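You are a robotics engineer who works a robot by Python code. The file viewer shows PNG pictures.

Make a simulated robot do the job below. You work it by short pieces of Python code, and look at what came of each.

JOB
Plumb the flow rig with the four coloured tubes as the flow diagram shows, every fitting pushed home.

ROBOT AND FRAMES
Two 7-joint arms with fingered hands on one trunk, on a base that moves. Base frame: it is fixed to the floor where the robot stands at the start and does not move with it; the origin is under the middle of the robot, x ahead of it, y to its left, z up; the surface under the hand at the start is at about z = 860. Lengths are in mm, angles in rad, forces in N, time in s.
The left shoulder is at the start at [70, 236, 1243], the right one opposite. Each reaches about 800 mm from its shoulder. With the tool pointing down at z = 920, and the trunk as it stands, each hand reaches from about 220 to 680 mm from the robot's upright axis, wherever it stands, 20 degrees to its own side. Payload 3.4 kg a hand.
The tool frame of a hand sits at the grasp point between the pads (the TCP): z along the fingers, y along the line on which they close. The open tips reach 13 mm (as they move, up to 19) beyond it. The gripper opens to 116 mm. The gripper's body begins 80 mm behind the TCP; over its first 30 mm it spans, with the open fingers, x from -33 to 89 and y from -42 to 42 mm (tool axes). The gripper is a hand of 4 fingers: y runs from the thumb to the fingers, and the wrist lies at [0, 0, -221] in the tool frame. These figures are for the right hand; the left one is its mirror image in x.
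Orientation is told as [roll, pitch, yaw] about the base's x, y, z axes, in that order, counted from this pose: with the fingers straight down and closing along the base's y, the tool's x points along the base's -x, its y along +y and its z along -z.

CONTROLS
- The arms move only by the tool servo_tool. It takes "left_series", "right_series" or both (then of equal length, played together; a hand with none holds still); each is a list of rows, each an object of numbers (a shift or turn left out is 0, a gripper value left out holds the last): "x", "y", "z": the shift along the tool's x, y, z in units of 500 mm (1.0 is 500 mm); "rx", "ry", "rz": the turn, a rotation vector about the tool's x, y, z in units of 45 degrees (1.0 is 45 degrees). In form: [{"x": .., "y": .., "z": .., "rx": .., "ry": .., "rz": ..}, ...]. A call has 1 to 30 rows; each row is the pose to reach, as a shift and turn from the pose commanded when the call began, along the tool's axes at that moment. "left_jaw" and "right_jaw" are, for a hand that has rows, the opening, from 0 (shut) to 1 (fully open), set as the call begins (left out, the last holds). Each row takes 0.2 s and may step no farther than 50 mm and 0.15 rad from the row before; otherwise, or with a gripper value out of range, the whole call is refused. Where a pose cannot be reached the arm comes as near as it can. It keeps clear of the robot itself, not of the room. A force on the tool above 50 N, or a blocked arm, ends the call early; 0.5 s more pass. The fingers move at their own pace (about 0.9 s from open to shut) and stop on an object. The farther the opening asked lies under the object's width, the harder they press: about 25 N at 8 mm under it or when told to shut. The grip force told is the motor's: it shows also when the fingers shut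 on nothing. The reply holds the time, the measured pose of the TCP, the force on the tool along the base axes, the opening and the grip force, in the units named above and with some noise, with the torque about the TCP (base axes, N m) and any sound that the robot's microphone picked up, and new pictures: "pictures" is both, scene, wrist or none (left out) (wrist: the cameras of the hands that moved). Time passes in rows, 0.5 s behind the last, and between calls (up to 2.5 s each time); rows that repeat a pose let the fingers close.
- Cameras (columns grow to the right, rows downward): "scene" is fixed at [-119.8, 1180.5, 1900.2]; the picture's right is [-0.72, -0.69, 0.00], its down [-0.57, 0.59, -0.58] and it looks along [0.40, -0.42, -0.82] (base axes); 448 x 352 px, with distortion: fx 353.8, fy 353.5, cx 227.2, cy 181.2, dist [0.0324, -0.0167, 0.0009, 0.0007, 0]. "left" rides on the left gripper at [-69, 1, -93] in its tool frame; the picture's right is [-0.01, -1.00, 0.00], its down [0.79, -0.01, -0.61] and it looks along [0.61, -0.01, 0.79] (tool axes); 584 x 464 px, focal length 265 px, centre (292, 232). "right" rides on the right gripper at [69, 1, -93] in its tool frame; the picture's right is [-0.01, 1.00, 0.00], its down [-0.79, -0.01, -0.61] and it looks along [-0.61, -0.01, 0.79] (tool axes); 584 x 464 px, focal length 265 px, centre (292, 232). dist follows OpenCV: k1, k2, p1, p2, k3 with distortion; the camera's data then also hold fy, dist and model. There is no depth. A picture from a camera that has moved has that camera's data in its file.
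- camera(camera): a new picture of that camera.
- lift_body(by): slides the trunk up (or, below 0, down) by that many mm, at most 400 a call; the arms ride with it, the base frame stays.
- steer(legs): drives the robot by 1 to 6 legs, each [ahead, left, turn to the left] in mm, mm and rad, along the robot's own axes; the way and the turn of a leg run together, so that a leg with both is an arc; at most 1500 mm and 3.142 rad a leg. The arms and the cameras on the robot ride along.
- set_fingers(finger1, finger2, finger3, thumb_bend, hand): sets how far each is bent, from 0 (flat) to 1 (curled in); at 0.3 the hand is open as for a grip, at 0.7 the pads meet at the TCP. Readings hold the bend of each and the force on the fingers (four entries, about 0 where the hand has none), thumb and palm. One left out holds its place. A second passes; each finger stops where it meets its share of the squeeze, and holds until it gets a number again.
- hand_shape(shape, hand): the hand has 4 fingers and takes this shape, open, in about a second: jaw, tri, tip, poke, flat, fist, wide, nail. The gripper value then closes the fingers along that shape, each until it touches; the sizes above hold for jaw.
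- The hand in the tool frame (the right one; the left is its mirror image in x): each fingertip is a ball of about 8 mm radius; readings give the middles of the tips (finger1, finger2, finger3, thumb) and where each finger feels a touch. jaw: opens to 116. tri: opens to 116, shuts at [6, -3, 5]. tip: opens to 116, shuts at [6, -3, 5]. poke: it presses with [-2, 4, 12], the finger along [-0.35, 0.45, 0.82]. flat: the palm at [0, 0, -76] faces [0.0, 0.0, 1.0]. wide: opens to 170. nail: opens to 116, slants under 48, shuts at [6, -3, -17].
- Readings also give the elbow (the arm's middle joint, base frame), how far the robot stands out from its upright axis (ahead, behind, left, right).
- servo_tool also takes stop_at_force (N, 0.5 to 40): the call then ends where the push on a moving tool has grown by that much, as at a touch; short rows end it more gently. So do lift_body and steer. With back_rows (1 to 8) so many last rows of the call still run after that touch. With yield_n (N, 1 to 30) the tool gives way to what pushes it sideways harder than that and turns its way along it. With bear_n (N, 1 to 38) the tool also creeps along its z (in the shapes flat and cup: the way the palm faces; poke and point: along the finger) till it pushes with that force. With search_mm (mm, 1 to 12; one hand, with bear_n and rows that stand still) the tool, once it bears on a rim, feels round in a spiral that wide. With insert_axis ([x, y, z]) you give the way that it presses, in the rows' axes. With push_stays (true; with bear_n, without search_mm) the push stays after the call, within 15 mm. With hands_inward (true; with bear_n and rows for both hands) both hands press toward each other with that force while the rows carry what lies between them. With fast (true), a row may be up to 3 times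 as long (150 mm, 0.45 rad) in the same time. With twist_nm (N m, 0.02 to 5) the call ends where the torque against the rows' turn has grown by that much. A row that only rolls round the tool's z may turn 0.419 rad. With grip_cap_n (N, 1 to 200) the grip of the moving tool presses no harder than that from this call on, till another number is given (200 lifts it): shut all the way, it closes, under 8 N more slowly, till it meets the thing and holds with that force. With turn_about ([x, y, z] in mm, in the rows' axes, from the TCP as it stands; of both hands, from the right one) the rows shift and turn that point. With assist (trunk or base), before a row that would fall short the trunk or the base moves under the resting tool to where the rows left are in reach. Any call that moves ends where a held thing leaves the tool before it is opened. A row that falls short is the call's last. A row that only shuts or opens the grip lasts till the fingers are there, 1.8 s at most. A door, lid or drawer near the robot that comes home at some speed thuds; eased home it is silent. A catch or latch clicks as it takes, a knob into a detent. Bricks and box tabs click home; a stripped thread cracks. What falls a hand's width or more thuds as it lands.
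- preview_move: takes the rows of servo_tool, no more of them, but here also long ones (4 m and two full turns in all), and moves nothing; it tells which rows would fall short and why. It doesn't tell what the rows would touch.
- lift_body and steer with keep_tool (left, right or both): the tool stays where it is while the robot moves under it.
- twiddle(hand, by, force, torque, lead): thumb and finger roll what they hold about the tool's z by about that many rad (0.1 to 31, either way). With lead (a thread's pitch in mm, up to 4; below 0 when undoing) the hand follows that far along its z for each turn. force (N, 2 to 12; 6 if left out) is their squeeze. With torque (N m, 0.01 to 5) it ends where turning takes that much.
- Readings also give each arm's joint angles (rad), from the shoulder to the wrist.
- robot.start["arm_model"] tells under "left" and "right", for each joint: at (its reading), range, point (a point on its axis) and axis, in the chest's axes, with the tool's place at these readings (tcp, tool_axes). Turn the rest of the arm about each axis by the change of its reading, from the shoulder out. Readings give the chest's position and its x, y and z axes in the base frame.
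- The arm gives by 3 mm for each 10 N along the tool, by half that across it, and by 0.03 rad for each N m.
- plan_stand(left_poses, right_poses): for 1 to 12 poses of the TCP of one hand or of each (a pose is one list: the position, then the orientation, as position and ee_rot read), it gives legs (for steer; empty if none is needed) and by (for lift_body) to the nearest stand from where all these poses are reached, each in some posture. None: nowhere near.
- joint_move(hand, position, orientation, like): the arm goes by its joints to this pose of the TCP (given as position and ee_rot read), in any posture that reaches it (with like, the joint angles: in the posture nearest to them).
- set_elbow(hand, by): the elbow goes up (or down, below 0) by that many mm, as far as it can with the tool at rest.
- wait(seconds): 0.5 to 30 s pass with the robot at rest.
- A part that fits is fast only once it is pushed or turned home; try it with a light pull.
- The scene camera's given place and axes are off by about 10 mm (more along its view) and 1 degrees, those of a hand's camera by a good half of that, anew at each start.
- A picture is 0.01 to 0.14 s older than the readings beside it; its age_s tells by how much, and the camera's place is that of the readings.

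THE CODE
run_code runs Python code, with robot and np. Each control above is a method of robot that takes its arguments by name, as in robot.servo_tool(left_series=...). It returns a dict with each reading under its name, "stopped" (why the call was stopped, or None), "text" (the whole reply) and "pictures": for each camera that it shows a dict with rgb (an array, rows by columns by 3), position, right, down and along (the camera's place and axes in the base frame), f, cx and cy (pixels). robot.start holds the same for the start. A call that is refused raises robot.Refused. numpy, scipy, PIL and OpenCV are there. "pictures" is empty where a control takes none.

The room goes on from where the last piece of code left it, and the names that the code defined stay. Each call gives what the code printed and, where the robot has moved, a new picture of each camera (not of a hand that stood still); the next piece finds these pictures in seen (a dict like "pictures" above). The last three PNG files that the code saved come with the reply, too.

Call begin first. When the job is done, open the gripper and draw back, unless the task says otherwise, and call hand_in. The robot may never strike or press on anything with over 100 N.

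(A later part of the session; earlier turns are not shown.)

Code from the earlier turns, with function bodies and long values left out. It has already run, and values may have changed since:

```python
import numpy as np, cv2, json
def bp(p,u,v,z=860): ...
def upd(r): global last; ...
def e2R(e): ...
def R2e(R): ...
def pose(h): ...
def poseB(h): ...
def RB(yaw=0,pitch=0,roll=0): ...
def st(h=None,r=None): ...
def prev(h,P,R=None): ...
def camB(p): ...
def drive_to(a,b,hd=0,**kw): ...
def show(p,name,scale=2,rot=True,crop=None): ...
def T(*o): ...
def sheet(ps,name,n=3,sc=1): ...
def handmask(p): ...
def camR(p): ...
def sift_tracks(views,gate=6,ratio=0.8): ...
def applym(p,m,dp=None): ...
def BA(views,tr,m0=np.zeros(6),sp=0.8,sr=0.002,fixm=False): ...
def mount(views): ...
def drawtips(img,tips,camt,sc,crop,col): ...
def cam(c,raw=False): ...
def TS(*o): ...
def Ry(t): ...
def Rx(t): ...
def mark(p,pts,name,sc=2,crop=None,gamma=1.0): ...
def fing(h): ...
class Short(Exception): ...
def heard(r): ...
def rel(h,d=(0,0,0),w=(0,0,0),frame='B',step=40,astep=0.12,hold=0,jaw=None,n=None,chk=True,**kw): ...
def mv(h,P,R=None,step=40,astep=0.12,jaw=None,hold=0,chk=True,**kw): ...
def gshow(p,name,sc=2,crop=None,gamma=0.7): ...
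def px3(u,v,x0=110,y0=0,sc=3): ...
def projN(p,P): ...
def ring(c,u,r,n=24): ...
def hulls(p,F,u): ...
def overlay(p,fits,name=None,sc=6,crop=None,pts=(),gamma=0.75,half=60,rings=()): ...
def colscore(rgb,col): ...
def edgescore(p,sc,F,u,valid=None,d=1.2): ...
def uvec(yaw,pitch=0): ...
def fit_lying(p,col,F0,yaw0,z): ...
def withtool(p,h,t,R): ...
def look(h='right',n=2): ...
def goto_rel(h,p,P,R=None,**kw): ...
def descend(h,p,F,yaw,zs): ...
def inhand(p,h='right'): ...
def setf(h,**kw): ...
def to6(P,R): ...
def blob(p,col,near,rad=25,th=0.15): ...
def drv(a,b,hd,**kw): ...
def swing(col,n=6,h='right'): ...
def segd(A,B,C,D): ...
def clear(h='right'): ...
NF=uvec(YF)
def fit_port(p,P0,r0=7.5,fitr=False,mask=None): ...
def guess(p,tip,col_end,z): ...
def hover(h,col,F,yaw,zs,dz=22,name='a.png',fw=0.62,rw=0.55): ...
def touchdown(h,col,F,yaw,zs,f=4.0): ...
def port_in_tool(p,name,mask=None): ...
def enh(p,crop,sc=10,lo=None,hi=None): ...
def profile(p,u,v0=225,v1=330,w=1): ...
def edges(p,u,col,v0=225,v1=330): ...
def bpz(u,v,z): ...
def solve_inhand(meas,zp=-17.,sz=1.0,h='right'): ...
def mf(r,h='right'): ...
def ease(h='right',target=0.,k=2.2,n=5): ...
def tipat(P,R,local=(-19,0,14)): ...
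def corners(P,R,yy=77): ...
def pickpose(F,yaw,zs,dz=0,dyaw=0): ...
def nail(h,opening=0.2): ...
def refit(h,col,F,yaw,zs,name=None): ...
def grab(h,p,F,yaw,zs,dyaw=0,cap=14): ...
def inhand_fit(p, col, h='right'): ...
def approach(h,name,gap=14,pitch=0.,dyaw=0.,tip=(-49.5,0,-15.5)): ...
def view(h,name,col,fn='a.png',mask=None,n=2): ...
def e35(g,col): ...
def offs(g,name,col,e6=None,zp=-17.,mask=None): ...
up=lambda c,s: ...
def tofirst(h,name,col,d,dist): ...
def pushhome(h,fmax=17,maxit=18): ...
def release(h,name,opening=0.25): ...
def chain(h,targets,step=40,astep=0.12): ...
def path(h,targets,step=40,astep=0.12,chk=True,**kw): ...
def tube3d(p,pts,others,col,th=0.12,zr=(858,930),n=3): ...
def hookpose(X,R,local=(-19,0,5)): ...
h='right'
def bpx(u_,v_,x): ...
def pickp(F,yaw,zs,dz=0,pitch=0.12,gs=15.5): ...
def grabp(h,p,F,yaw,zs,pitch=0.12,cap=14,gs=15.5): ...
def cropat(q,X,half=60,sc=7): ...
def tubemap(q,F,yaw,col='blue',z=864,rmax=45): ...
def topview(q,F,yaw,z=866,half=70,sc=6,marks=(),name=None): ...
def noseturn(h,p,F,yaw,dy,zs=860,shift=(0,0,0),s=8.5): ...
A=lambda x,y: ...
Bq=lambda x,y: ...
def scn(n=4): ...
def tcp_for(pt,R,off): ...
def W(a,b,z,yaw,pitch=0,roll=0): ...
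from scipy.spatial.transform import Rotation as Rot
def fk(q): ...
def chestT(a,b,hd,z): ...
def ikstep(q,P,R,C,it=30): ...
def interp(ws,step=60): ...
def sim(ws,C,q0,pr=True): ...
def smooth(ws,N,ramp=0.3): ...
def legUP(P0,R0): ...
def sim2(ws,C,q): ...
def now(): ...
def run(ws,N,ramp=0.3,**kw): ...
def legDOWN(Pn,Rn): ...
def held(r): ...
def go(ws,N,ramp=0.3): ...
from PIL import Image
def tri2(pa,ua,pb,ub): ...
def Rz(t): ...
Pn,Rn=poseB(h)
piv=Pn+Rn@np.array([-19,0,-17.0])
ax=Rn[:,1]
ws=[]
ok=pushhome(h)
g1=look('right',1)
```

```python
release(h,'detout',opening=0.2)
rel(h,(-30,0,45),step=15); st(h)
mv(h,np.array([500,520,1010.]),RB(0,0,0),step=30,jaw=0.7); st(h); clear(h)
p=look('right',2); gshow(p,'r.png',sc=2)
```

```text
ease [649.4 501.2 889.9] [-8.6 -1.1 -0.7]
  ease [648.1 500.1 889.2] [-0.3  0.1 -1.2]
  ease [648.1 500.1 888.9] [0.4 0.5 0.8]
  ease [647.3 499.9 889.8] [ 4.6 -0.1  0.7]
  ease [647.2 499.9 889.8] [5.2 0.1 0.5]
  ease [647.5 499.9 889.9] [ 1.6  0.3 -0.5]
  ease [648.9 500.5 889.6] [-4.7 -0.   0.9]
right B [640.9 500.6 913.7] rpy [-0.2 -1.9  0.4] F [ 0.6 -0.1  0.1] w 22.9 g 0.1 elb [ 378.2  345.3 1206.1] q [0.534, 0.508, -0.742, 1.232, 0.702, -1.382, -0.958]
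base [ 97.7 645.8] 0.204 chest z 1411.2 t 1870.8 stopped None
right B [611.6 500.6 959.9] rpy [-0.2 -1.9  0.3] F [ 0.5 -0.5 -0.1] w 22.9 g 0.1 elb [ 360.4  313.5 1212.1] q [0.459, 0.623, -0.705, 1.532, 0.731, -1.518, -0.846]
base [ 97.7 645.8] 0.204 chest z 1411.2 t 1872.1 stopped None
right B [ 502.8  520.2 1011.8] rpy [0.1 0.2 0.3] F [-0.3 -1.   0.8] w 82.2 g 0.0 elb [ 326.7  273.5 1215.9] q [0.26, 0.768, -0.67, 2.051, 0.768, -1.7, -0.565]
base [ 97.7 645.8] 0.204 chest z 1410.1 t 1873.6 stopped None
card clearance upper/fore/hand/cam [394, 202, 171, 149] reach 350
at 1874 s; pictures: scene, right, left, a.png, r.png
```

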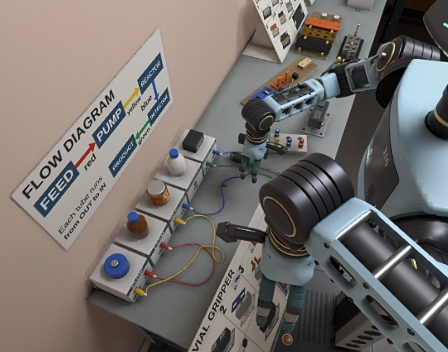

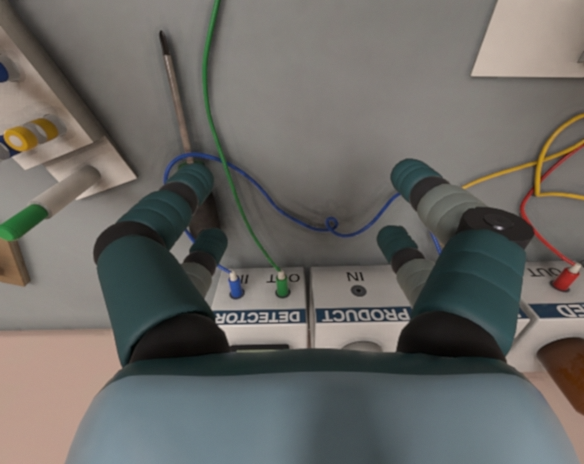

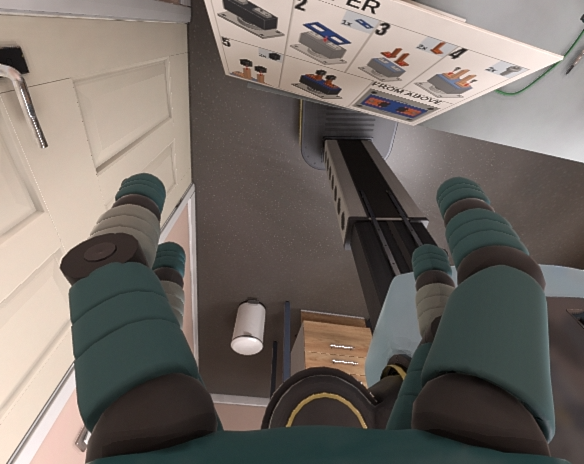

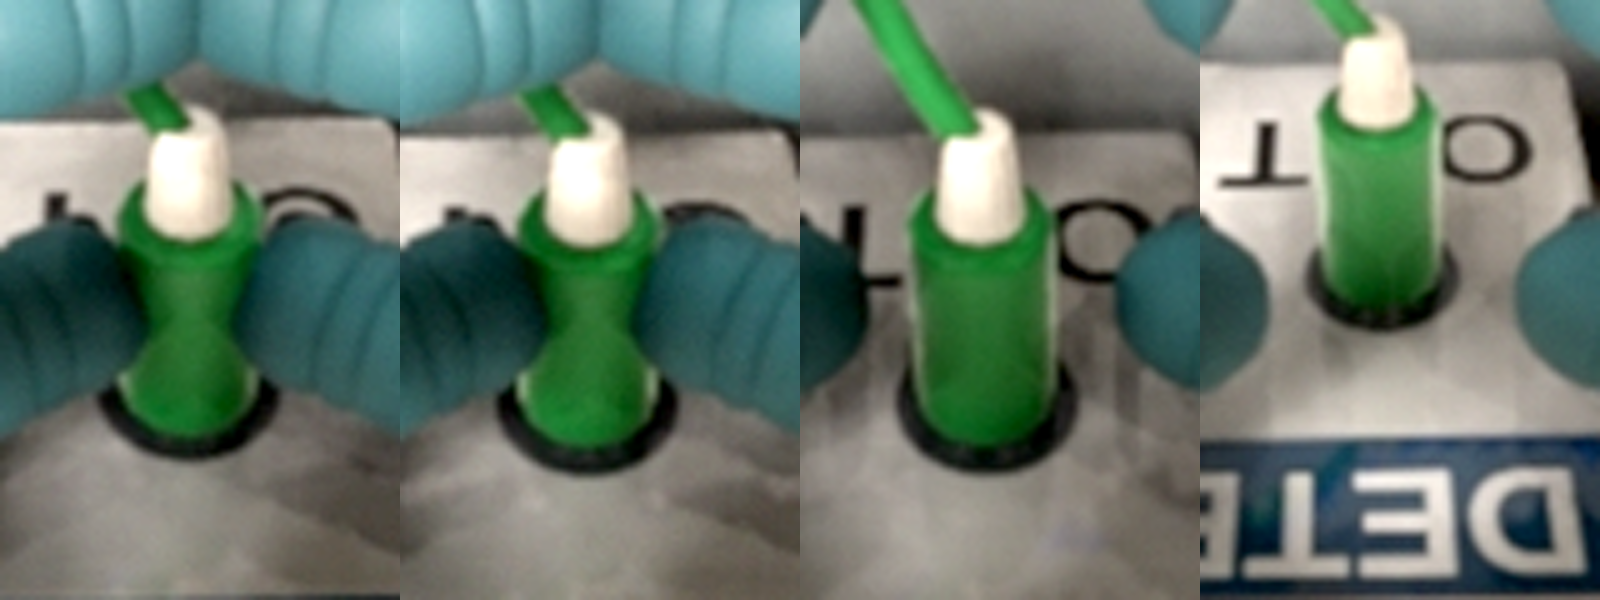

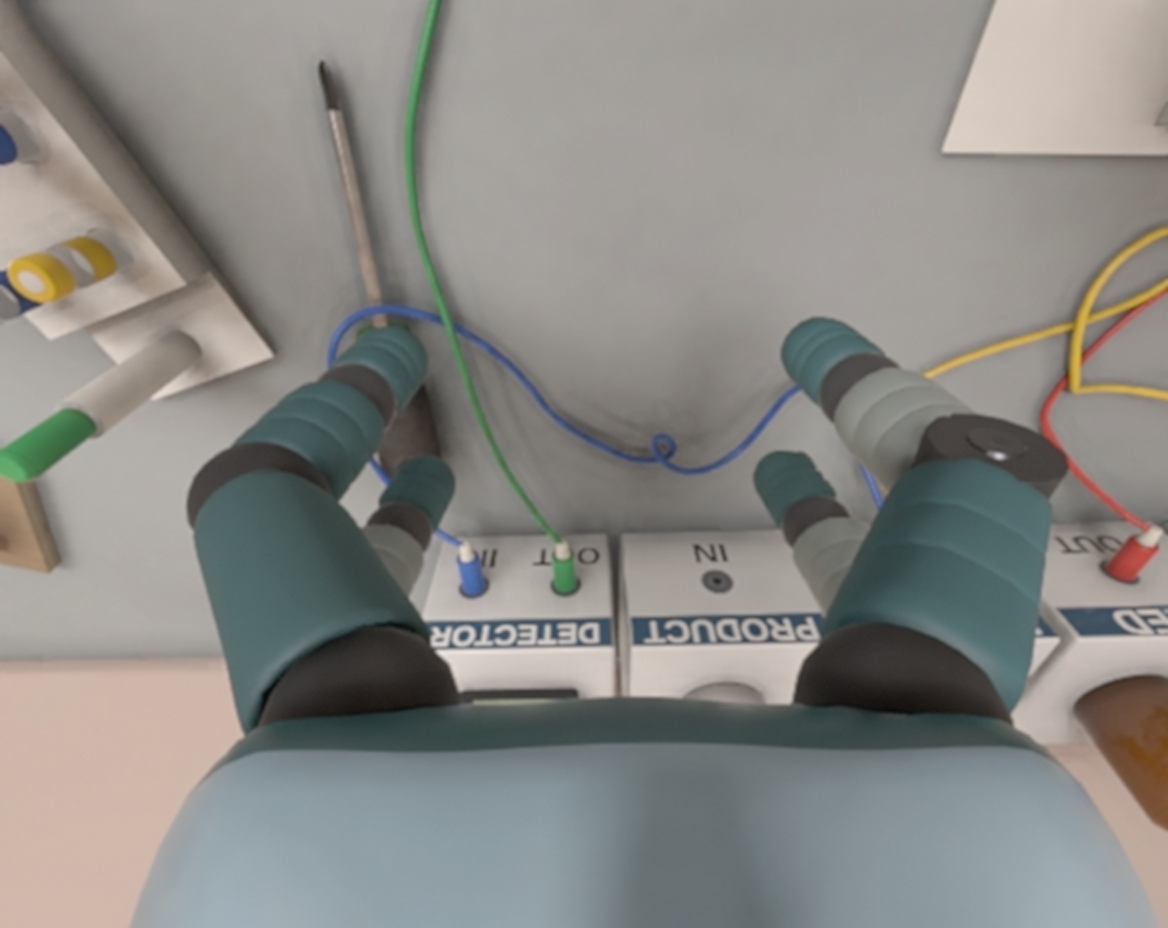

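```python
mv(h,np.array([400,515,965.]),RB(np.radians(-20),0,0),step=25,jaw=0.7); st(h); clear(h)
p=look('right',2); gshow(p,'r.png',sc=2)
```

```text
right B [398.  514.4 964. ] rpy [  0.1   0.1 -20.2] F [ 0.1 -0.   0.1] w 82.3 g 0.1 elb [ 257.2  246.9 1211.2] q [-0.098, 0.829, -0.698, 2.253, 0.522, -1.569, -0.086]
base [ 97.7 645.8] 0.204 chest z 1410.1 t 1875.2 stopped None
card clearance upper/fore/hand/cam [414, 165, 154, 149] reach 302
at 1875 s; pictures: scene, right, r.png
```

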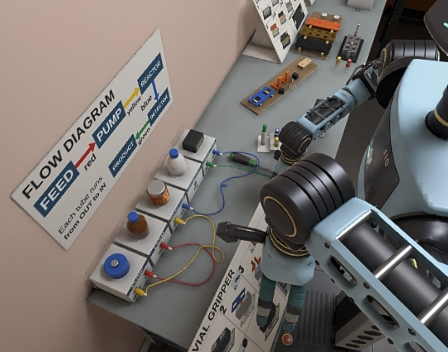

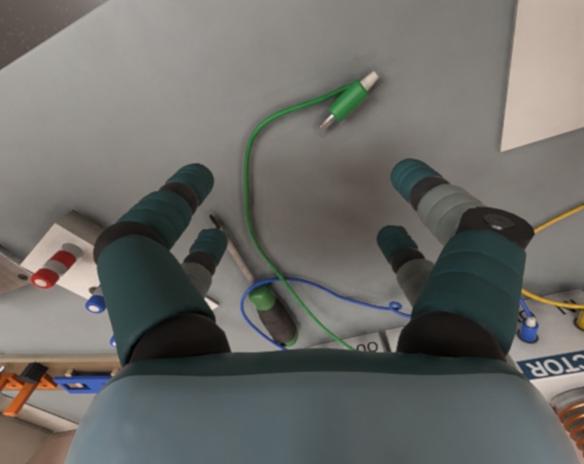

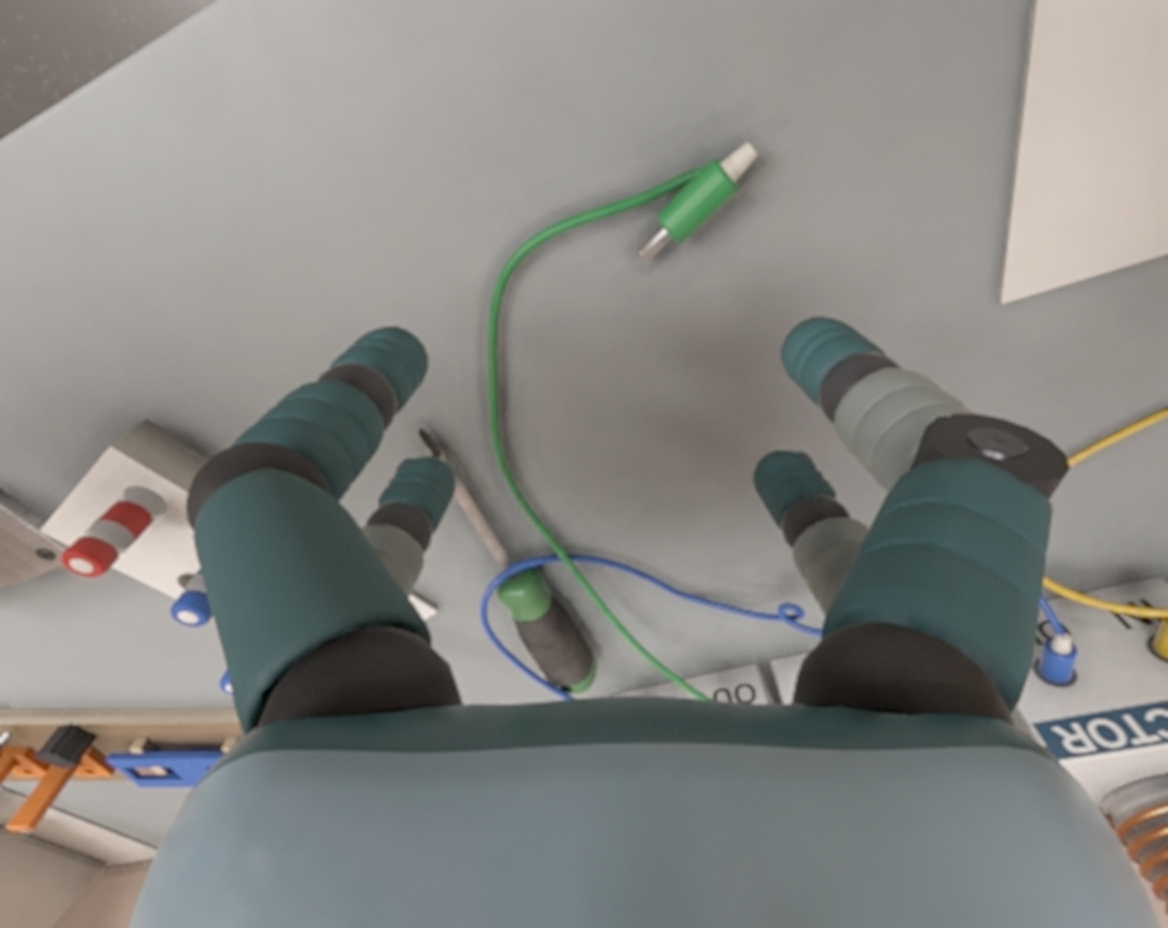

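```python
gA=guess(p,(320.5,128.5),(376.5,73.5),866); fA=fit_lying(p,'green',gA[0],gA[1],866); print(gA,fA,np.degrees(fA[1]))
FA,yA=fA; n=np.array([np.cos(yA),np.sin(yA),0]); l=np.array([-n[1],n[0],0])
for px in [(345,88),(325,98),(300,106),(275,116),(256,132),(247,160),(249,225),(280,277)]:
    X=bp(p,*px,862); print(px,X,'along %.1f left %.1f'%((X-FA)@n,(X-FA)@l))
print('card corner',bp(p,501.5,151,861), 'screwdriver tip',bp(p,210,215,862))
topview(p,FA,yA,z=864,half=70,sc=6,name='t.png')
```

```text
(array([384.3, 548. , 866. ]), np.float64(-1.1552150246789261)) (array([384.4, 547.4, 866. ]), np.float64(-1.1572892498961802)) -66.30778969491197
(345, 88) [371.3 559.6 862. ] along -16.4 left -7.1
(325, 98) [372.3 544.7 862. ] along -2.4 left -12.2
(300, 106) [370.6 526.3 862. ] along 13.8 left -21.1
(275, 116) [370.2 506.7 862. ] along 31.6 left -29.3
(256, 132) [375.5 488.5 862. ] along 50.3 left -31.9
(247, 160) [392.8 471.8 862. ] along 72.6 left -22.7
(249, 225) [451.8 443.4 862. ] along 122.3 left 19.9
(280, 277) [529.3 442.9 862. ] along 153.9 left 90.7
card corner [461.9 665.5 861. ] screwdriver tip [428.  414.7 862. ]
at 1875 s; pictures: t.png
```

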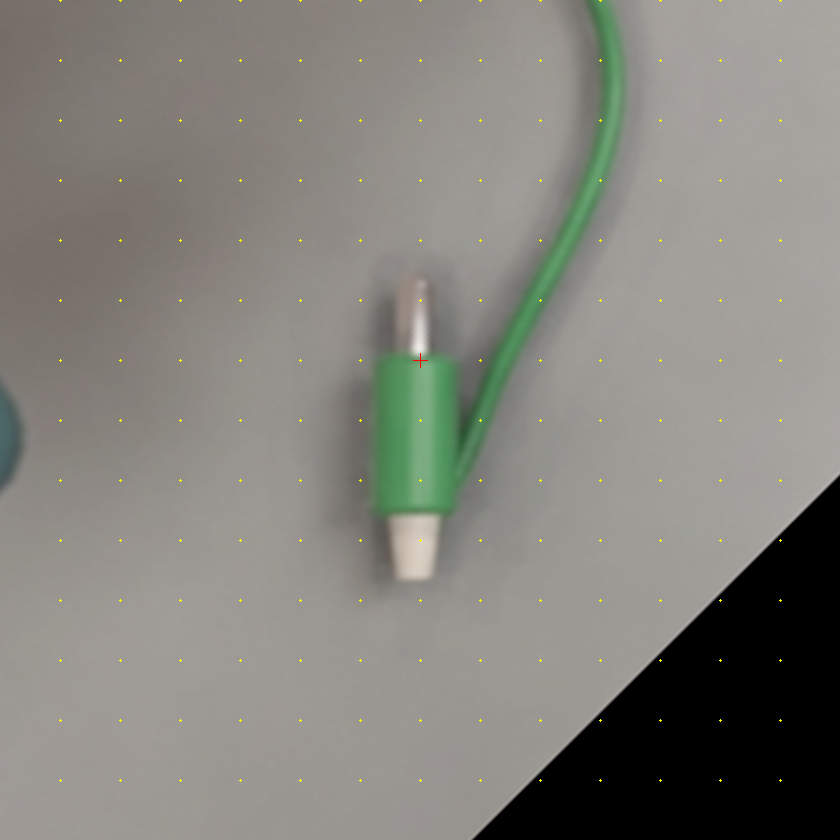

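```python
upd(robot.hand_shape(shape='jaw',hand=h))
R=RB(yA,0,0)
pt=FA+9.5*n+3*l; pt[2]=868
P=tcp_for(pt,R,(19,0,5)); print(P)
mv(h,P+[0,0,60],R,step=20,jaw=0.15,hold=3); st(h); clear(h)
mv(h,P+[0,0,26],R,step=10); st(h)
p=look('right',2); gshow(p,'r.png',sc=2)
fA=fit_lying(p,'green',FA,yA,866); print(fA,np.degrees(fA[1]))
```

```text
[398.6 522.5 873. ]
right B [399.4 524.2 934.1] rpy [ -0.2   0.1 -66.1] F [ 0.9 -0.4 -0.4] w 16.4 g 0.0 elb [ 211.   278.2 1180.9] q [-0.237, 0.618, -0.567, 2.143, 0.36, -1.578, 0.534]
base [ 97.7 645.8] 0.204 chest z 1410.6 t 1878.5 stopped None
card clearance upper/fore/hand/cam [409, 147, 143, 119] reach 330
right B [398.7 522.5 898.1] rpy [  0.3   0.1 -66.6] F [-0.2  0.2  0.2] w 16.9 g 0.0 elb [ 209.3  285.3 1177.6] q [-0.244, 0.597, -0.59, 2.028, 0.323, -1.466, 0.52]
base [ 97.7 645.8] 0.204 chest z 1410.6 t 1879.8 stopped None
(array([385., 548., 866.]), np.float64(-1.1353439724036023)) -65.05041791434383
at 1880 s; pictures: scene, right, r.png
```

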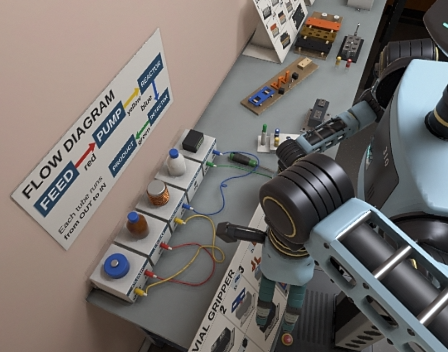

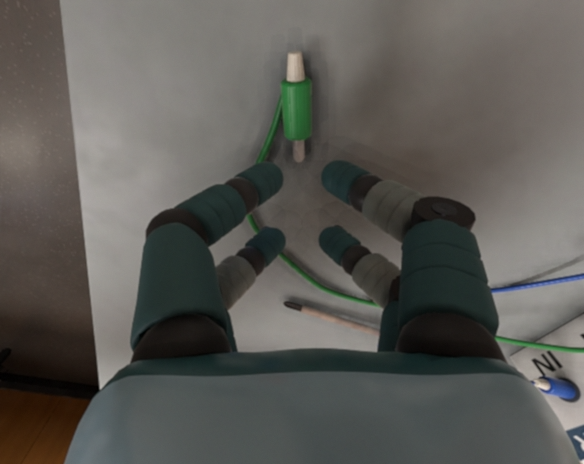

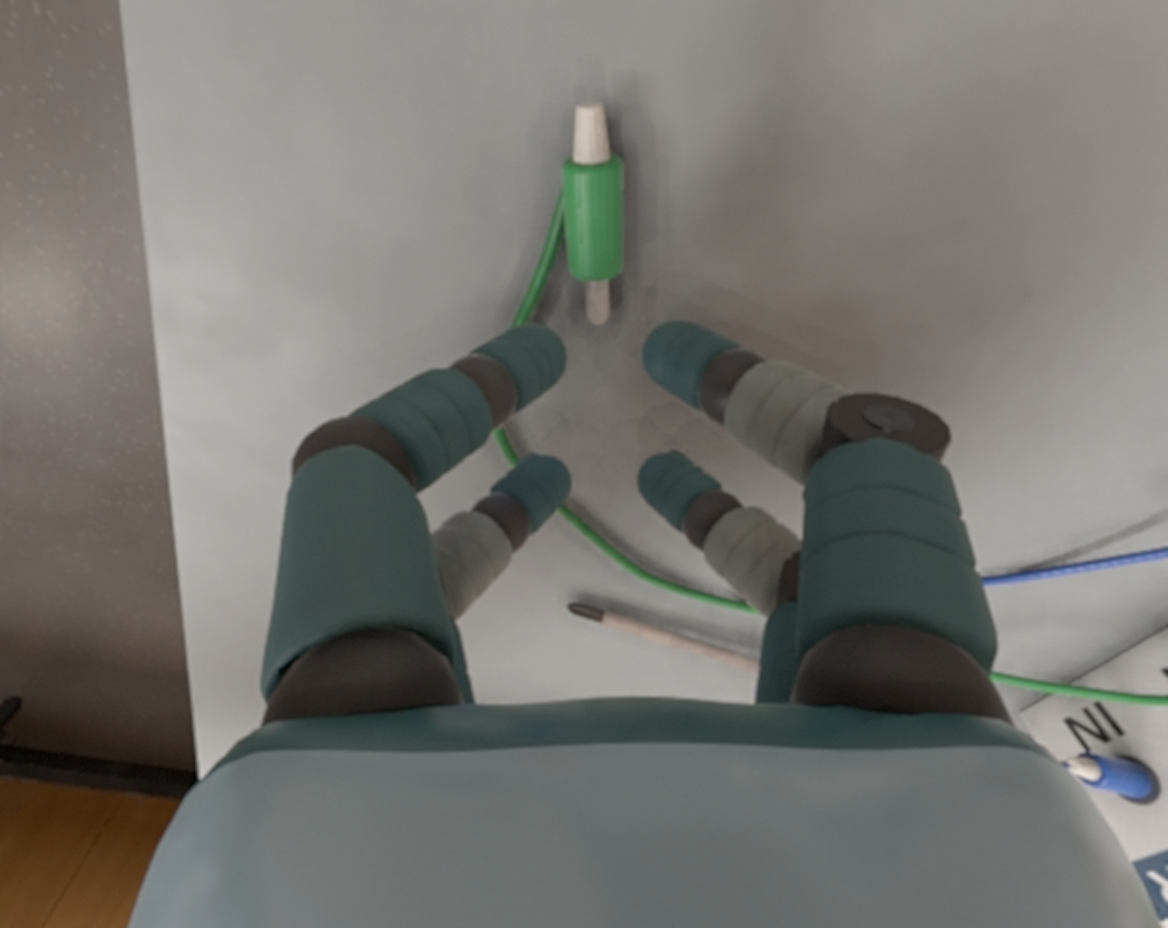

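```python
FA,yA=fA; n=np.array([np.cos(yA),np.sin(yA),0]); l=np.array([-n[1],n[0],0])
out=noseturn(h,p,FA+2.5*l,yA,np.radians(75),860,shift=(12,-40,0),s=9.0)
print(out); st(h); clear(h)
p=look('right',2); gshow(p,'r.png',sc=2)
```

```text
tips [[19.6, 14.8, 4.9], [-19.2, 14.5, 4.3], [-18.9, -14.7, 3.7], [18.5, -14.8, 3.4]] ff [0.1, 0.0, 0.0, 0.0, 0.1, 0.1] bend [0.66, 0.66, 0.66, 0.65] T [-0.02, 0.02, 0.01]
pinch now [390.4 541.6 882.7] want [391.1 540.9 882. ]
STOPPED stopped in row 7 (right hand): the force on the tool changed by as much as was asked; the commanded pose now lies on the row's line, as far along as the tool got
touch z 874.2
tips [[19.6, 4.8, 3.3], [-18.9, 6.1, 4.7], [-18.7, -7.6, 4.4], [18.4, -4.7, 3.7]] ff [3.6, 0.1, 0.1, 0.0, 0.1, 0.0] bend [0.71, 0.71, 0.71, 0.7] T [0.01, -0.05, -0.05]
tips [[19.6, 4.8, 3.3], [-18.9, 6.1, 4.7], [-18.7, -7.6, 4.4], [18.4, -4.7, 3.7]] ff [0.0, 0.1, 0.0, 0.0, 0.1, 0.1] bend [0.72, 0.71, 0.71, 0.7] T [-0.02, -0.02, -0.01]
STOPPED stopped in row 6 (right hand): the force on the tool changed by as much as was asked; the commanded pose now lies on the row's line, as far along as the tool got
(array([416.3, 540.4, 867. ]), np.float64(0.1736529665921449))
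right B [445.7 546.8 897.7] rpy [-0.6  0.3 10. ] F [-0.1  0.8  0.4] w 17.3 g 0.0 elb [ 301.7  289.1 1189.4] q [0.18, 0.689, -0.939, 1.874, 0.545, -1.424, -0.628]
base [ 97.7 645.8] 0.204 chest z 1410.6 t 1898.1 stopped None
card clearance upper/fore/hand/cam [386, 122, 122, 122] reach 391
at 1898 s; pictures: scene, right, a.png, r.png
```

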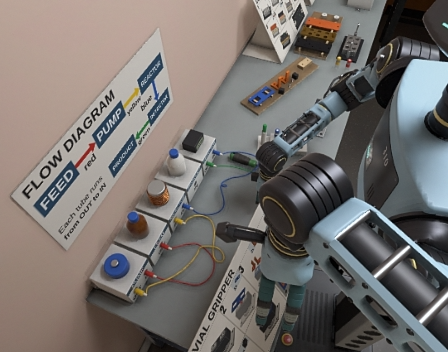

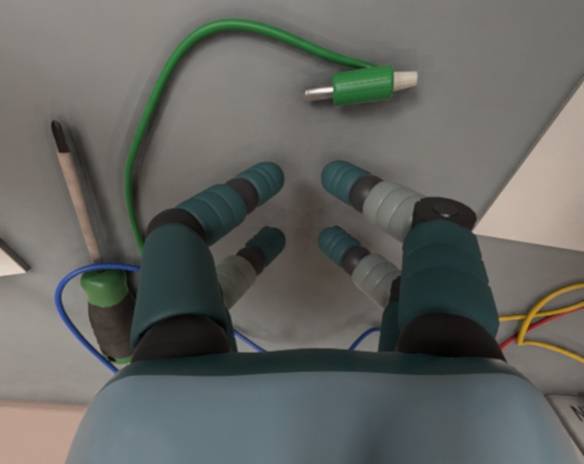

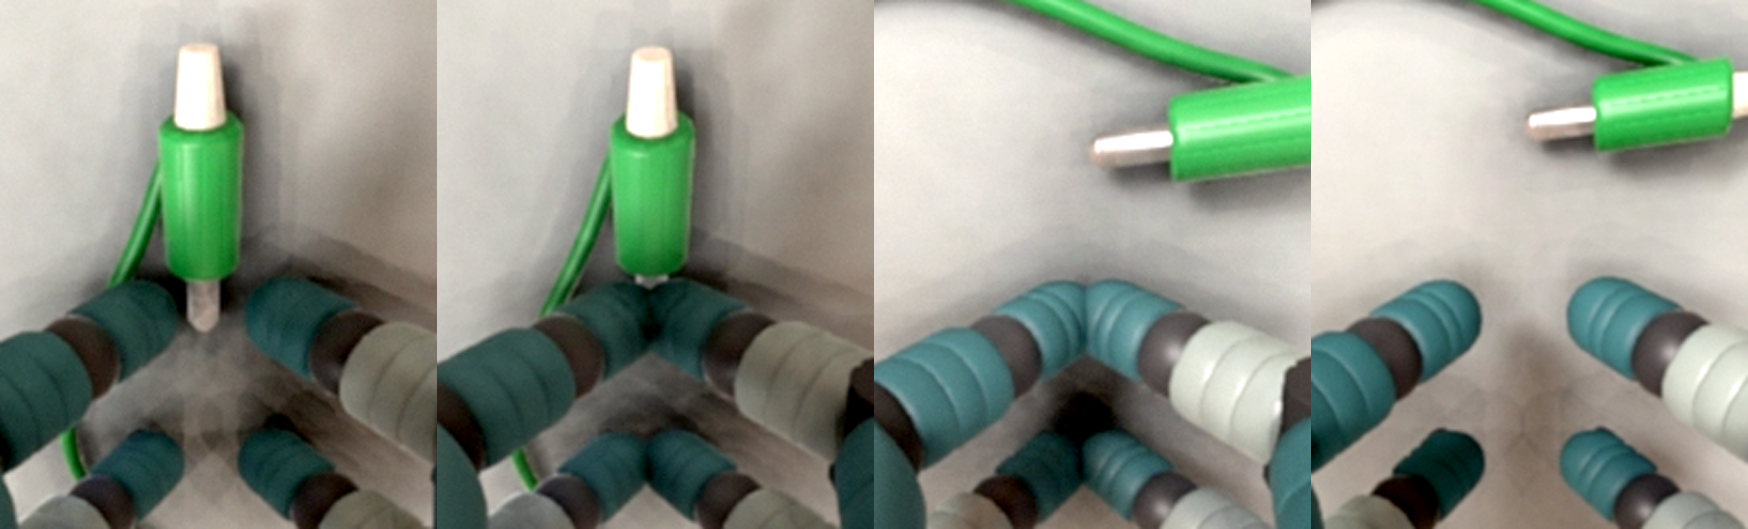

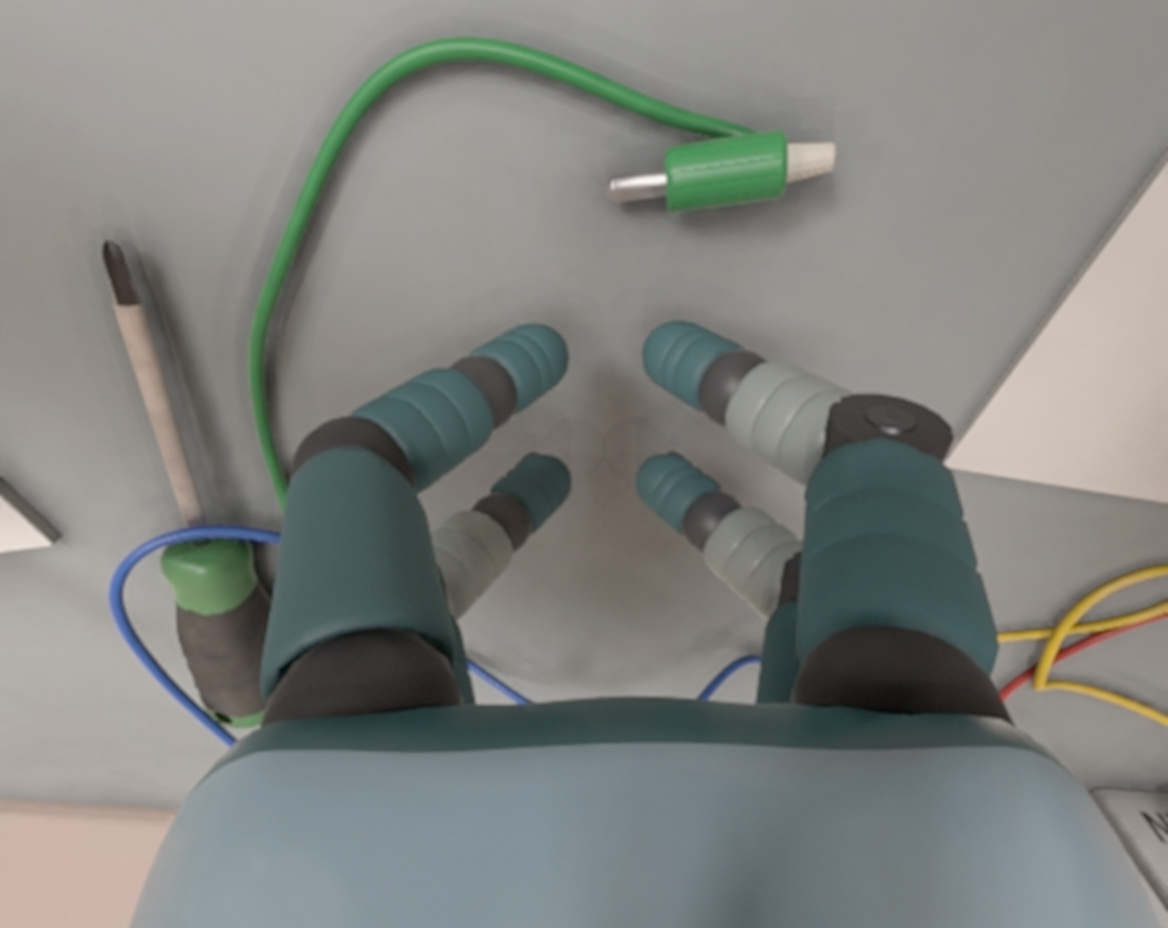

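```python
gA=guess(p,(305,94.5),(417.5,78.5),866); fA=fit_lying(p,'green',gA[0],gA[1],866); print(gA,fA,np.degrees(fA[1]))
FA,yA=fA; n=np.array([np.cos(yA),np.sin(yA),0]); l=np.array([-n[1],n[0],0])
for px in [(365,65),(340,59),(315,50),(290,38),(265,28),(240,24),(215,27),(190,42),(170,64),(150,108),(130,168)]:
    X=bp(p,*px,862); print(px,X,'along %.1f left %.1f'%((X-FA)@n,(X-FA)@l))
topview(p,FA,yA,z=865,half=60,sc=7,name='t.png')
```

```text
(array([393.3, 554.1, 866. ]), np.float64(-1.2886567448919302)) (array([393.5, 553.1, 866. ]), np.float64(-1.28536714545458)) -73.64611255932563
(365, 65) [381.9 565.1 862. ] along -14.8 left -7.7
(340, 59) [381.4 553.3 862. ] along -3.6 left -11.5
(315, 50) [379.8 541.5 862. ] along 7.3 left -16.3
(290, 38) [377.3 529.9 862. ] along 17.7 left -22.0
(265, 28) [375.5 518.9 862. ] along 27.7 left -26.9
(240, 24) [375.8 508.3 862. ] along 38.0 left -29.6
(215, 27) [378.4 497.9 862. ] along 48.8 left -30.0
(190, 42) [385.4 486.9 862. ] along 61.2 left -26.4
(170, 64) [395.1 477.3 862. ] along 73.2 left -19.8
(150, 108) [415.8 465.1 862. ] along 90.7 left -3.4
(130, 168) [450.5 448.5 862. ] along 116.4 left 25.2
at 1898 s; pictures: t.png
```

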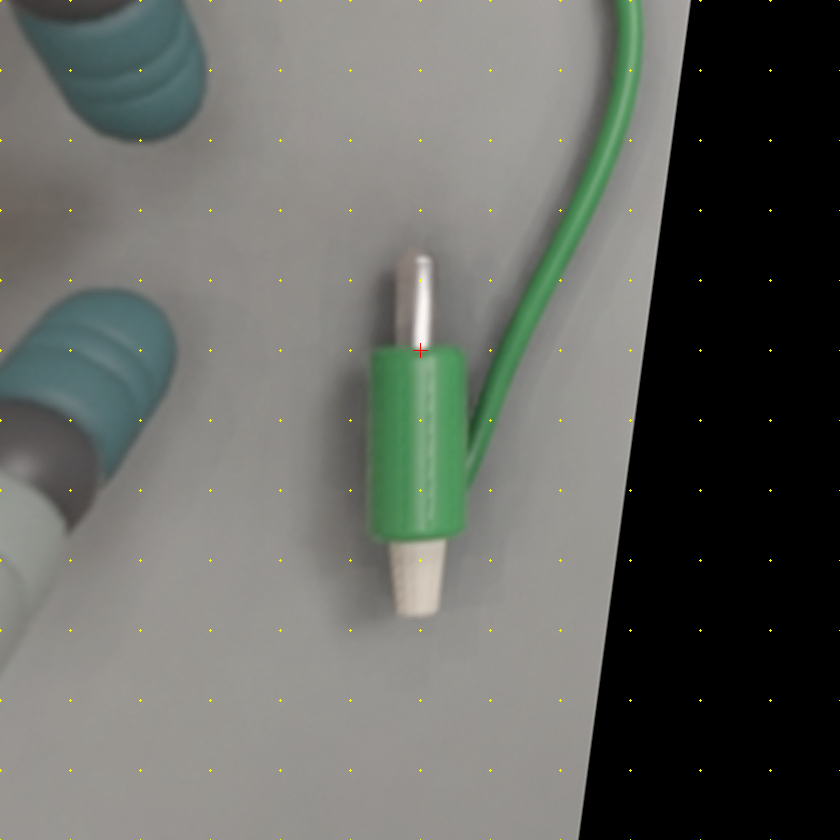

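```python
R=RB(yA,-0.04,0)
pt=FA+11*n+5.3*l; pt[2]=868
P=tcp_for(pt,R,(19,0,4.5)); print(P)
mv(h,P+[0,0,40],R,step=15,astep=0.13,jaw=0.11,hold=2); st(h); clear(h)
mv(h,P+[0,0,16],R,step=8,hold=2); st(h)
p=look('right',2)
FA,yA=fit_lying(p,'green',FA,yA,866); n=np.array([np.cos(yA),np.sin(yA),0]); l=np.array([-n[1],n[0],0]); print(FA,np.degrees(yA))
R=RB(yA,-0.04,0)
pt=FA+11*n+5.3*l; pt[2]=868
P=tcp_for(pt,R,(19,0,4.5))
goto_rel(h,p,P+[0,0,7],R,step=3,hold=2); st(h); fing(h)
p=look('right',2)
Pt,Rt=p['tool']; 
for i in (0,3):
    X=Pt+Rt@p['tips'][i]; print('tip',i,X,'along %.1f left %.1f'%((X-FA)@n,(X-FA)@l))
Image.fromarray(enh(p,(210,40,400,270),4)).save('a.png')
```

```text
[407.  526.  873.3]
right B [406.3 525.  914.1] rpy [  0.5  -2.3 -73.7] F [-0.2 -0.3 -0.7] w 13.0 g 0.0 elb [ 212.6  296.6 1172. ] q [-0.222, 0.557, -0.586, 2.058, 0.278, -1.56, 0.644]
base [ 97.7 645.8] 0.204 chest z 1410.6 t 1900.9 stopped None
card clearance upper/fore/hand/cam [401, 135, 135, 119] reach 349
right B [404.4 524.9 889. ] rpy [ -0.1  -2.3 -73.9] F [-0.3  0.3  0. ] w 13.0 g 0.0 elb [ 214.6  302.3 1167.1] q [-0.208, 0.532, -0.606, 1.965, 0.264, -1.501, 0.628]
base [ 97.7 645.8] 0.204 chest z 1410.6 t 1902.3 stopped None
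[391.  551.8 866. ] -72.73532623757754
right B [406.9 527.5 880.5] rpy [ -0.2  -2.4 -72.7] F [-0.3 -0.2  0.2] w 13.0 g 0.0 elb [ 215.7  307.6 1165.3] q [-0.197, 0.525, -0.618, 1.927, 0.262, -1.475, 0.609]
base [ 97.7 645.8] 0.204 chest z 1410.6 t 1903.6 stopped None
tips [[18.6, 15.4, 4.6], [-19.3, 15.4, 4.6], [-18.9, -14.1, 3.4], [18.6, -14.0, 4.8]] ff [0.0, 0.0, 0.0, 0.1, 0.0, 0.1] bend [0.66, 0.65, 0.66, 0.66] T [0.01, 0.01, 0.01]
tip 0 [416.  548.9 874.6] along 10.2 left 23.0
tip 3 [387.9 540.2 874.6] along 10.2 left -6.4
at 1904 s; pictures: scene, right, a.png
```

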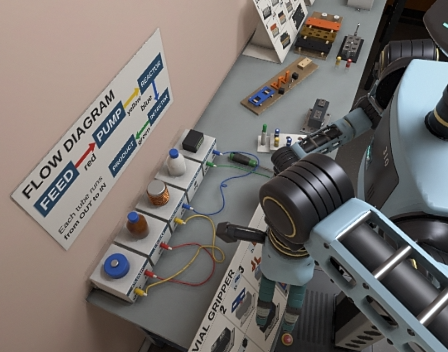

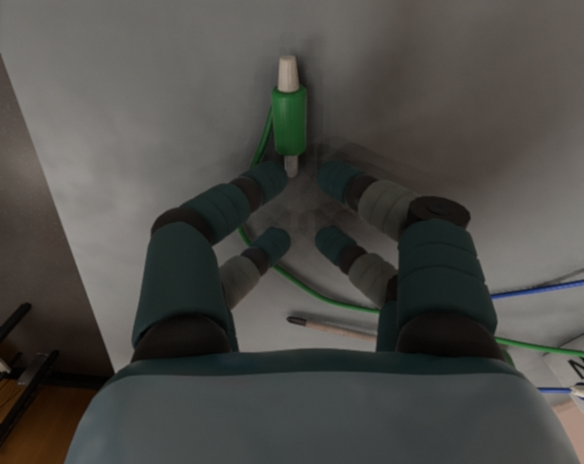

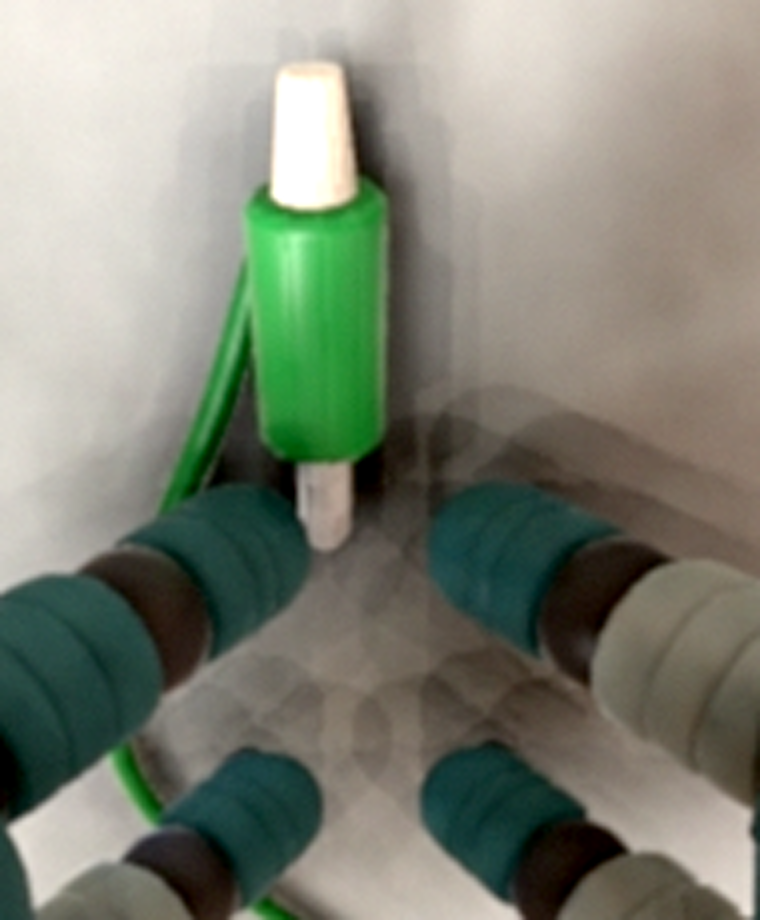

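```python
rel(h,(0,0,-10),step=0.7,stop_at_force=3.5,chk=False); st(h); fing(h)
q0=look('right',1)
rel(h,(0,0,0.2),jaw=0.05,hold=3,grip_cap_n=3,chk=False); st(h); fing(h)
q1=look('right',1)
Image.fromarray(np.hstack([enh(q0,(210,40,400,270),4),enh(q1,(210,40,400,270),4)])).save('a.png')
```

```text
STOPPED stopped in row 12 (right hand): the force on the tool changed by as much as was asked; the commanded pose now lies on the row's line, as far along as the tool got
right B [405.8 526.1 874.7] rpy [ -0.2  -2.3 -72.7] F [-0.  -0.4  2.5] w 13.1 g 0.0 elb [ 214.8  305.6 1163.5] q [-0.199, 0.52, -0.621, 1.909, 0.257, -1.459, 0.609]
base [ 97.7 645.8] 0.204 chest z 1410.6 t 1906.4 stopped stopped in row 12 (right hand): the force on the tool changed by as much as was asked; the commanded pose now lies on the row's line, as far along as the tool got
tips [[19.3, 13.6, 5.1], [-19.3, 15.4, 4.6], [-18.9, -14.1, 3.4], [18.6, -14.0, 4.8]] ff [1.2, 0.0, 0.0, 0.1, 0.2, 0.0] bend [0.66, 0.65, 0.66, 0.66] T [0.02, -0.04, 0.0]
>> stopped in row 3 (right hand): the held thing left the tool; the commanded pose is now the measured one
STOPPED stopped in row 3 (right hand): the held thing left the tool; the commanded pose is now the measured one
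right B [405.7 526.3 874.3] rpy [ -0.2  -2.3 -72.7] F [ 0.  -0.5 -0.2] w 7.6 g 3.3 elb [ 214.8  305.6 1163.5] q [-0.197, 0.518, -0.623, 1.908, 0.255, -1.459, 0.609]
base [ 97.7 645.8] 0.204 chest z 1410.6 t 1907.6 stopped stopped in row 3 (right hand): the held thing left the tool; the commanded pose is now the measured one
tips [[19.5, 9.7, 2.9], [-18.8, 8.4, 3.0], [-18.3, -8.1, 3.6], [18.7, -10.4, 3.1]] ff [0.5, 0.0, 0.1, 0.1, 0.4, 0.0] bend [0.7, 0.7, 0.7, 0.68] T [0.01, -0.03, -0.01]
at 1908 s; pictures: scene, right, a.png
```

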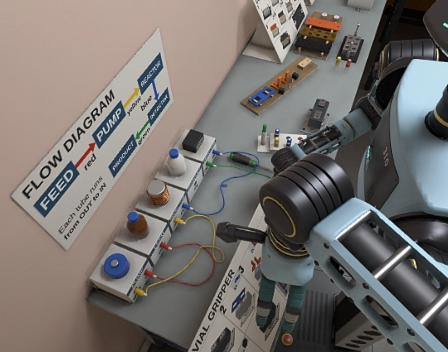

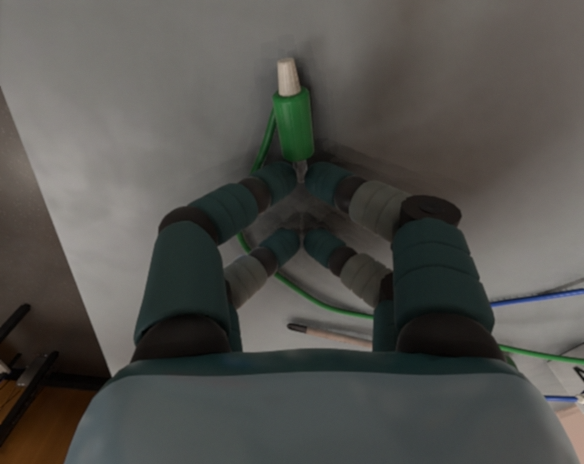

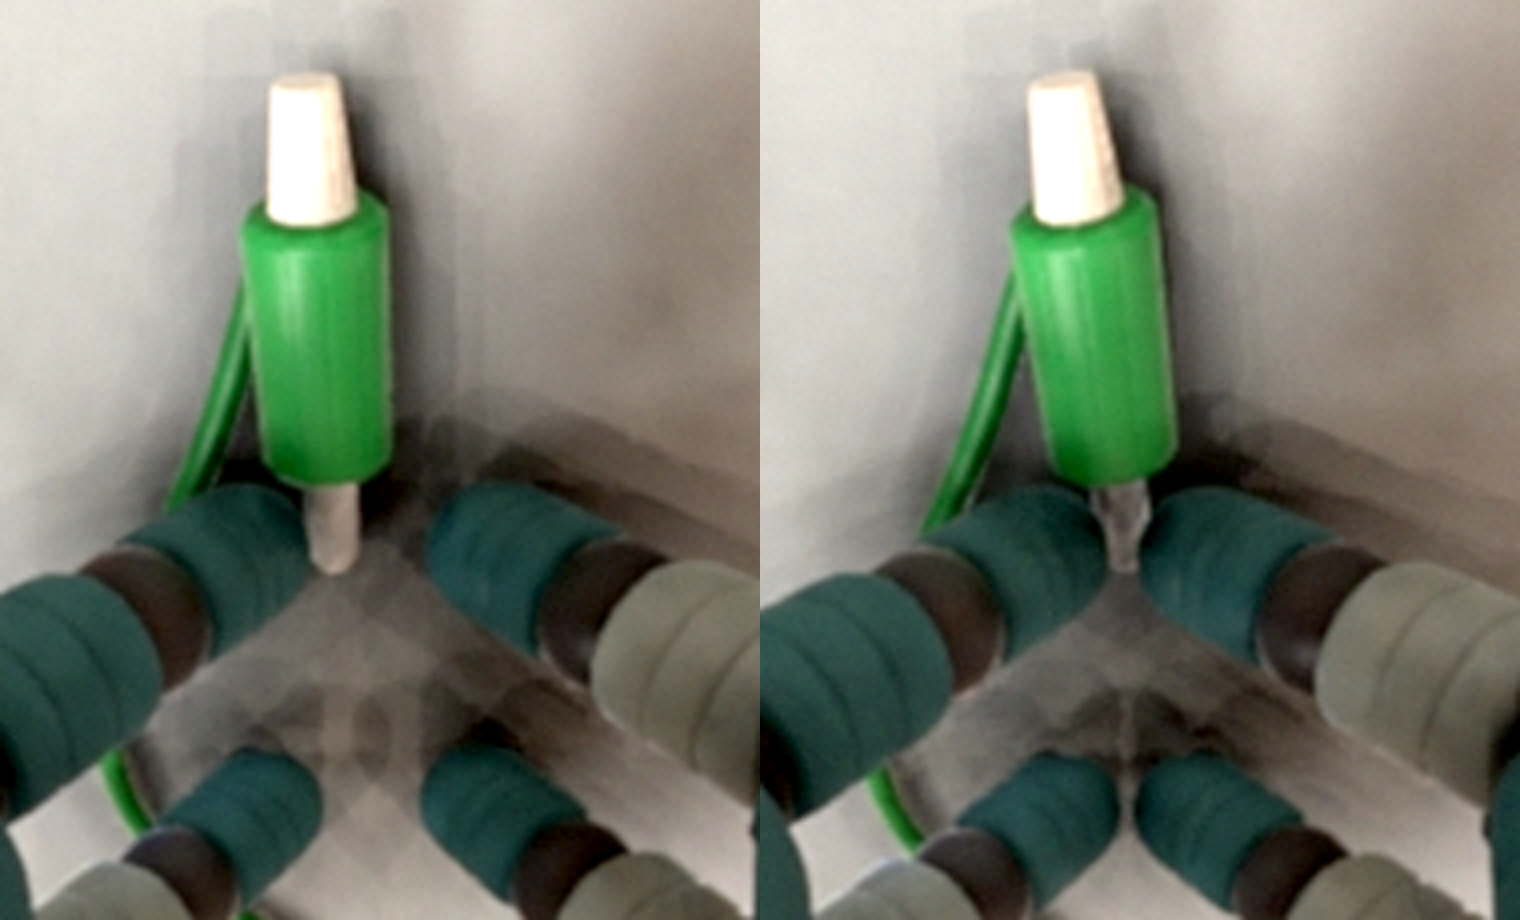

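```python
def swing(ang,shift,N):
    Pn,Rn=poseB(h); 
    col=Pn+Rn@np.array([19+11+33.0,0,7])
    ws=[]
    for k in range(1,N+1):
        Q=Rz(np.radians(ang)*k/N)
        ws.append((col+Q@(Pn-col)+np.array(shift,float)*k/N,Q@Rn))
    path(h,ws,step=10,astep=0.14,chk=False,stop_at_force=8); st(h); fing(h); clear(h)
swing(35,(3,-10,0.2),12)
q0=look('right',1)
Image.fromarray(enh(q0,(150,0,450,270),3)).save('a.png')
```

```text
>> stopped in row 7 (right hand): the held thing left the tool; the commanded pose is now the measured one
stopped in row 7 (right hand): the held thing left the tool; the commanded pose is now the measured one
right B [419.6 529.8 875.5] rpy [ -0.5  -2.4 -57.9] F [ 1.1 -0.4  2.1] w 5.2 g 0.1 elb [ 237.3  302.8 1168. ] q [-0.112, 0.552, -0.686, 1.873, 0.307, -1.449, 0.393]
base [ 97.7 645.8] 0.204 chest z 1410.6 t 1909.4 stopped stopped in row 7 (right hand): the held thing left the tool; the commanded pose is now the measured one
Traceback (most recent call last):
  File "code252", line 9, in <module>
    swing(35,(3,-10,0.2),12)
    ~~~~~^^^^^^^^^^^^^^^^^^^
  File "code252", line 8, in swing
    path(h,ws,step=10,astep=0.14,chk=False,stop_at_force=8); st(h); fing(h); clear(h)
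    ~~~~^^^^^^^^^^^^^^^^^^^^^^^^^^^^^^^^^^^^^^^^^^^^^^^^^^^
  File "code100", line 6, in path
    if r['stopped'] or (chk and np.linalg.norm(e)>8): print(r['stopped']); st(h); raise Short(str(e))
                                                                                  ^^^^^^^^^^^^^^^^^^^
Short: [-20.  -8.   1.]
at 1909 s; pictures: scene, right
```

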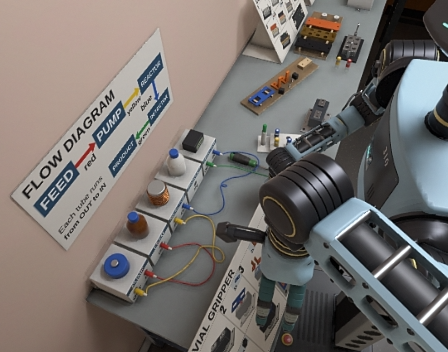

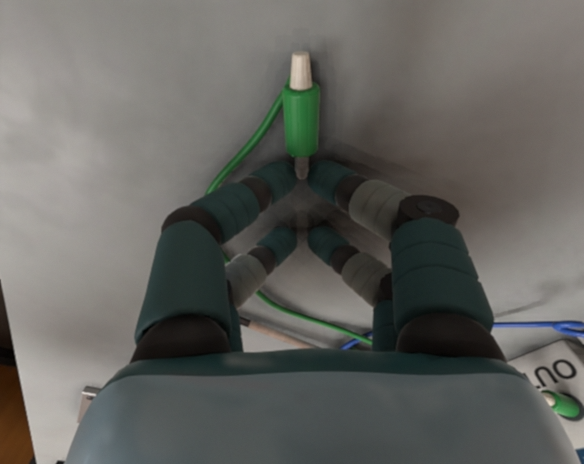

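```python
def swing(ang,shift,N):
    Pn,Rn=poseB(h); 
    col=Pn+Rn@np.array([19+11+33.0,0,7])
    ws=[]
    for k in range(1,N+1):
        Q=Rz(np.radians(ang)*k/N)
        ws.append((col+Q@(Pn-col)+np.array(shift,float)*k/N,Q@Rn))
    try: path(h,ws,step=10,astep=0.14,chk=False)
    except Short as e: print('short',e)
    st(h); fing(h); clear(h)
swing(30,(0,-3,0.0),10)
q0=look('right',1)
Image.fromarray(enh(q0,(150,0,450,270),3)).save('a.png')
```

```text
right B [443.5 551.  874.6] rpy [ -0.7  -2.5 -28.5] F [ 0.2 -1.6  1.4] w 6.3 g 0.0 elb [ 273.   310.2 1170.4] q [0.056, 0.571, -0.829, 1.801, 0.38, -1.421, -0.037]
base [ 97.7 645.8] 0.204 chest z 1410.6 t 1911.7 stopped None
tips [[19.0, 10.9, 5.7], [-19.2, 10.9, 4.9], [-18.7, -9.5, 5.0], [18.8, -11.4, 3.9]] ff [1.5, 0.1, 0.1, 0.0, 0.0, 0.0] bend [0.68, 0.68, 0.68, 0.67] T [-0.05, 0.02, -0.03]
card clearance upper/fore/hand/cam [377, 115, 115, 115] reach 406
at 1912 s; pictures: scene, right, a.png
```

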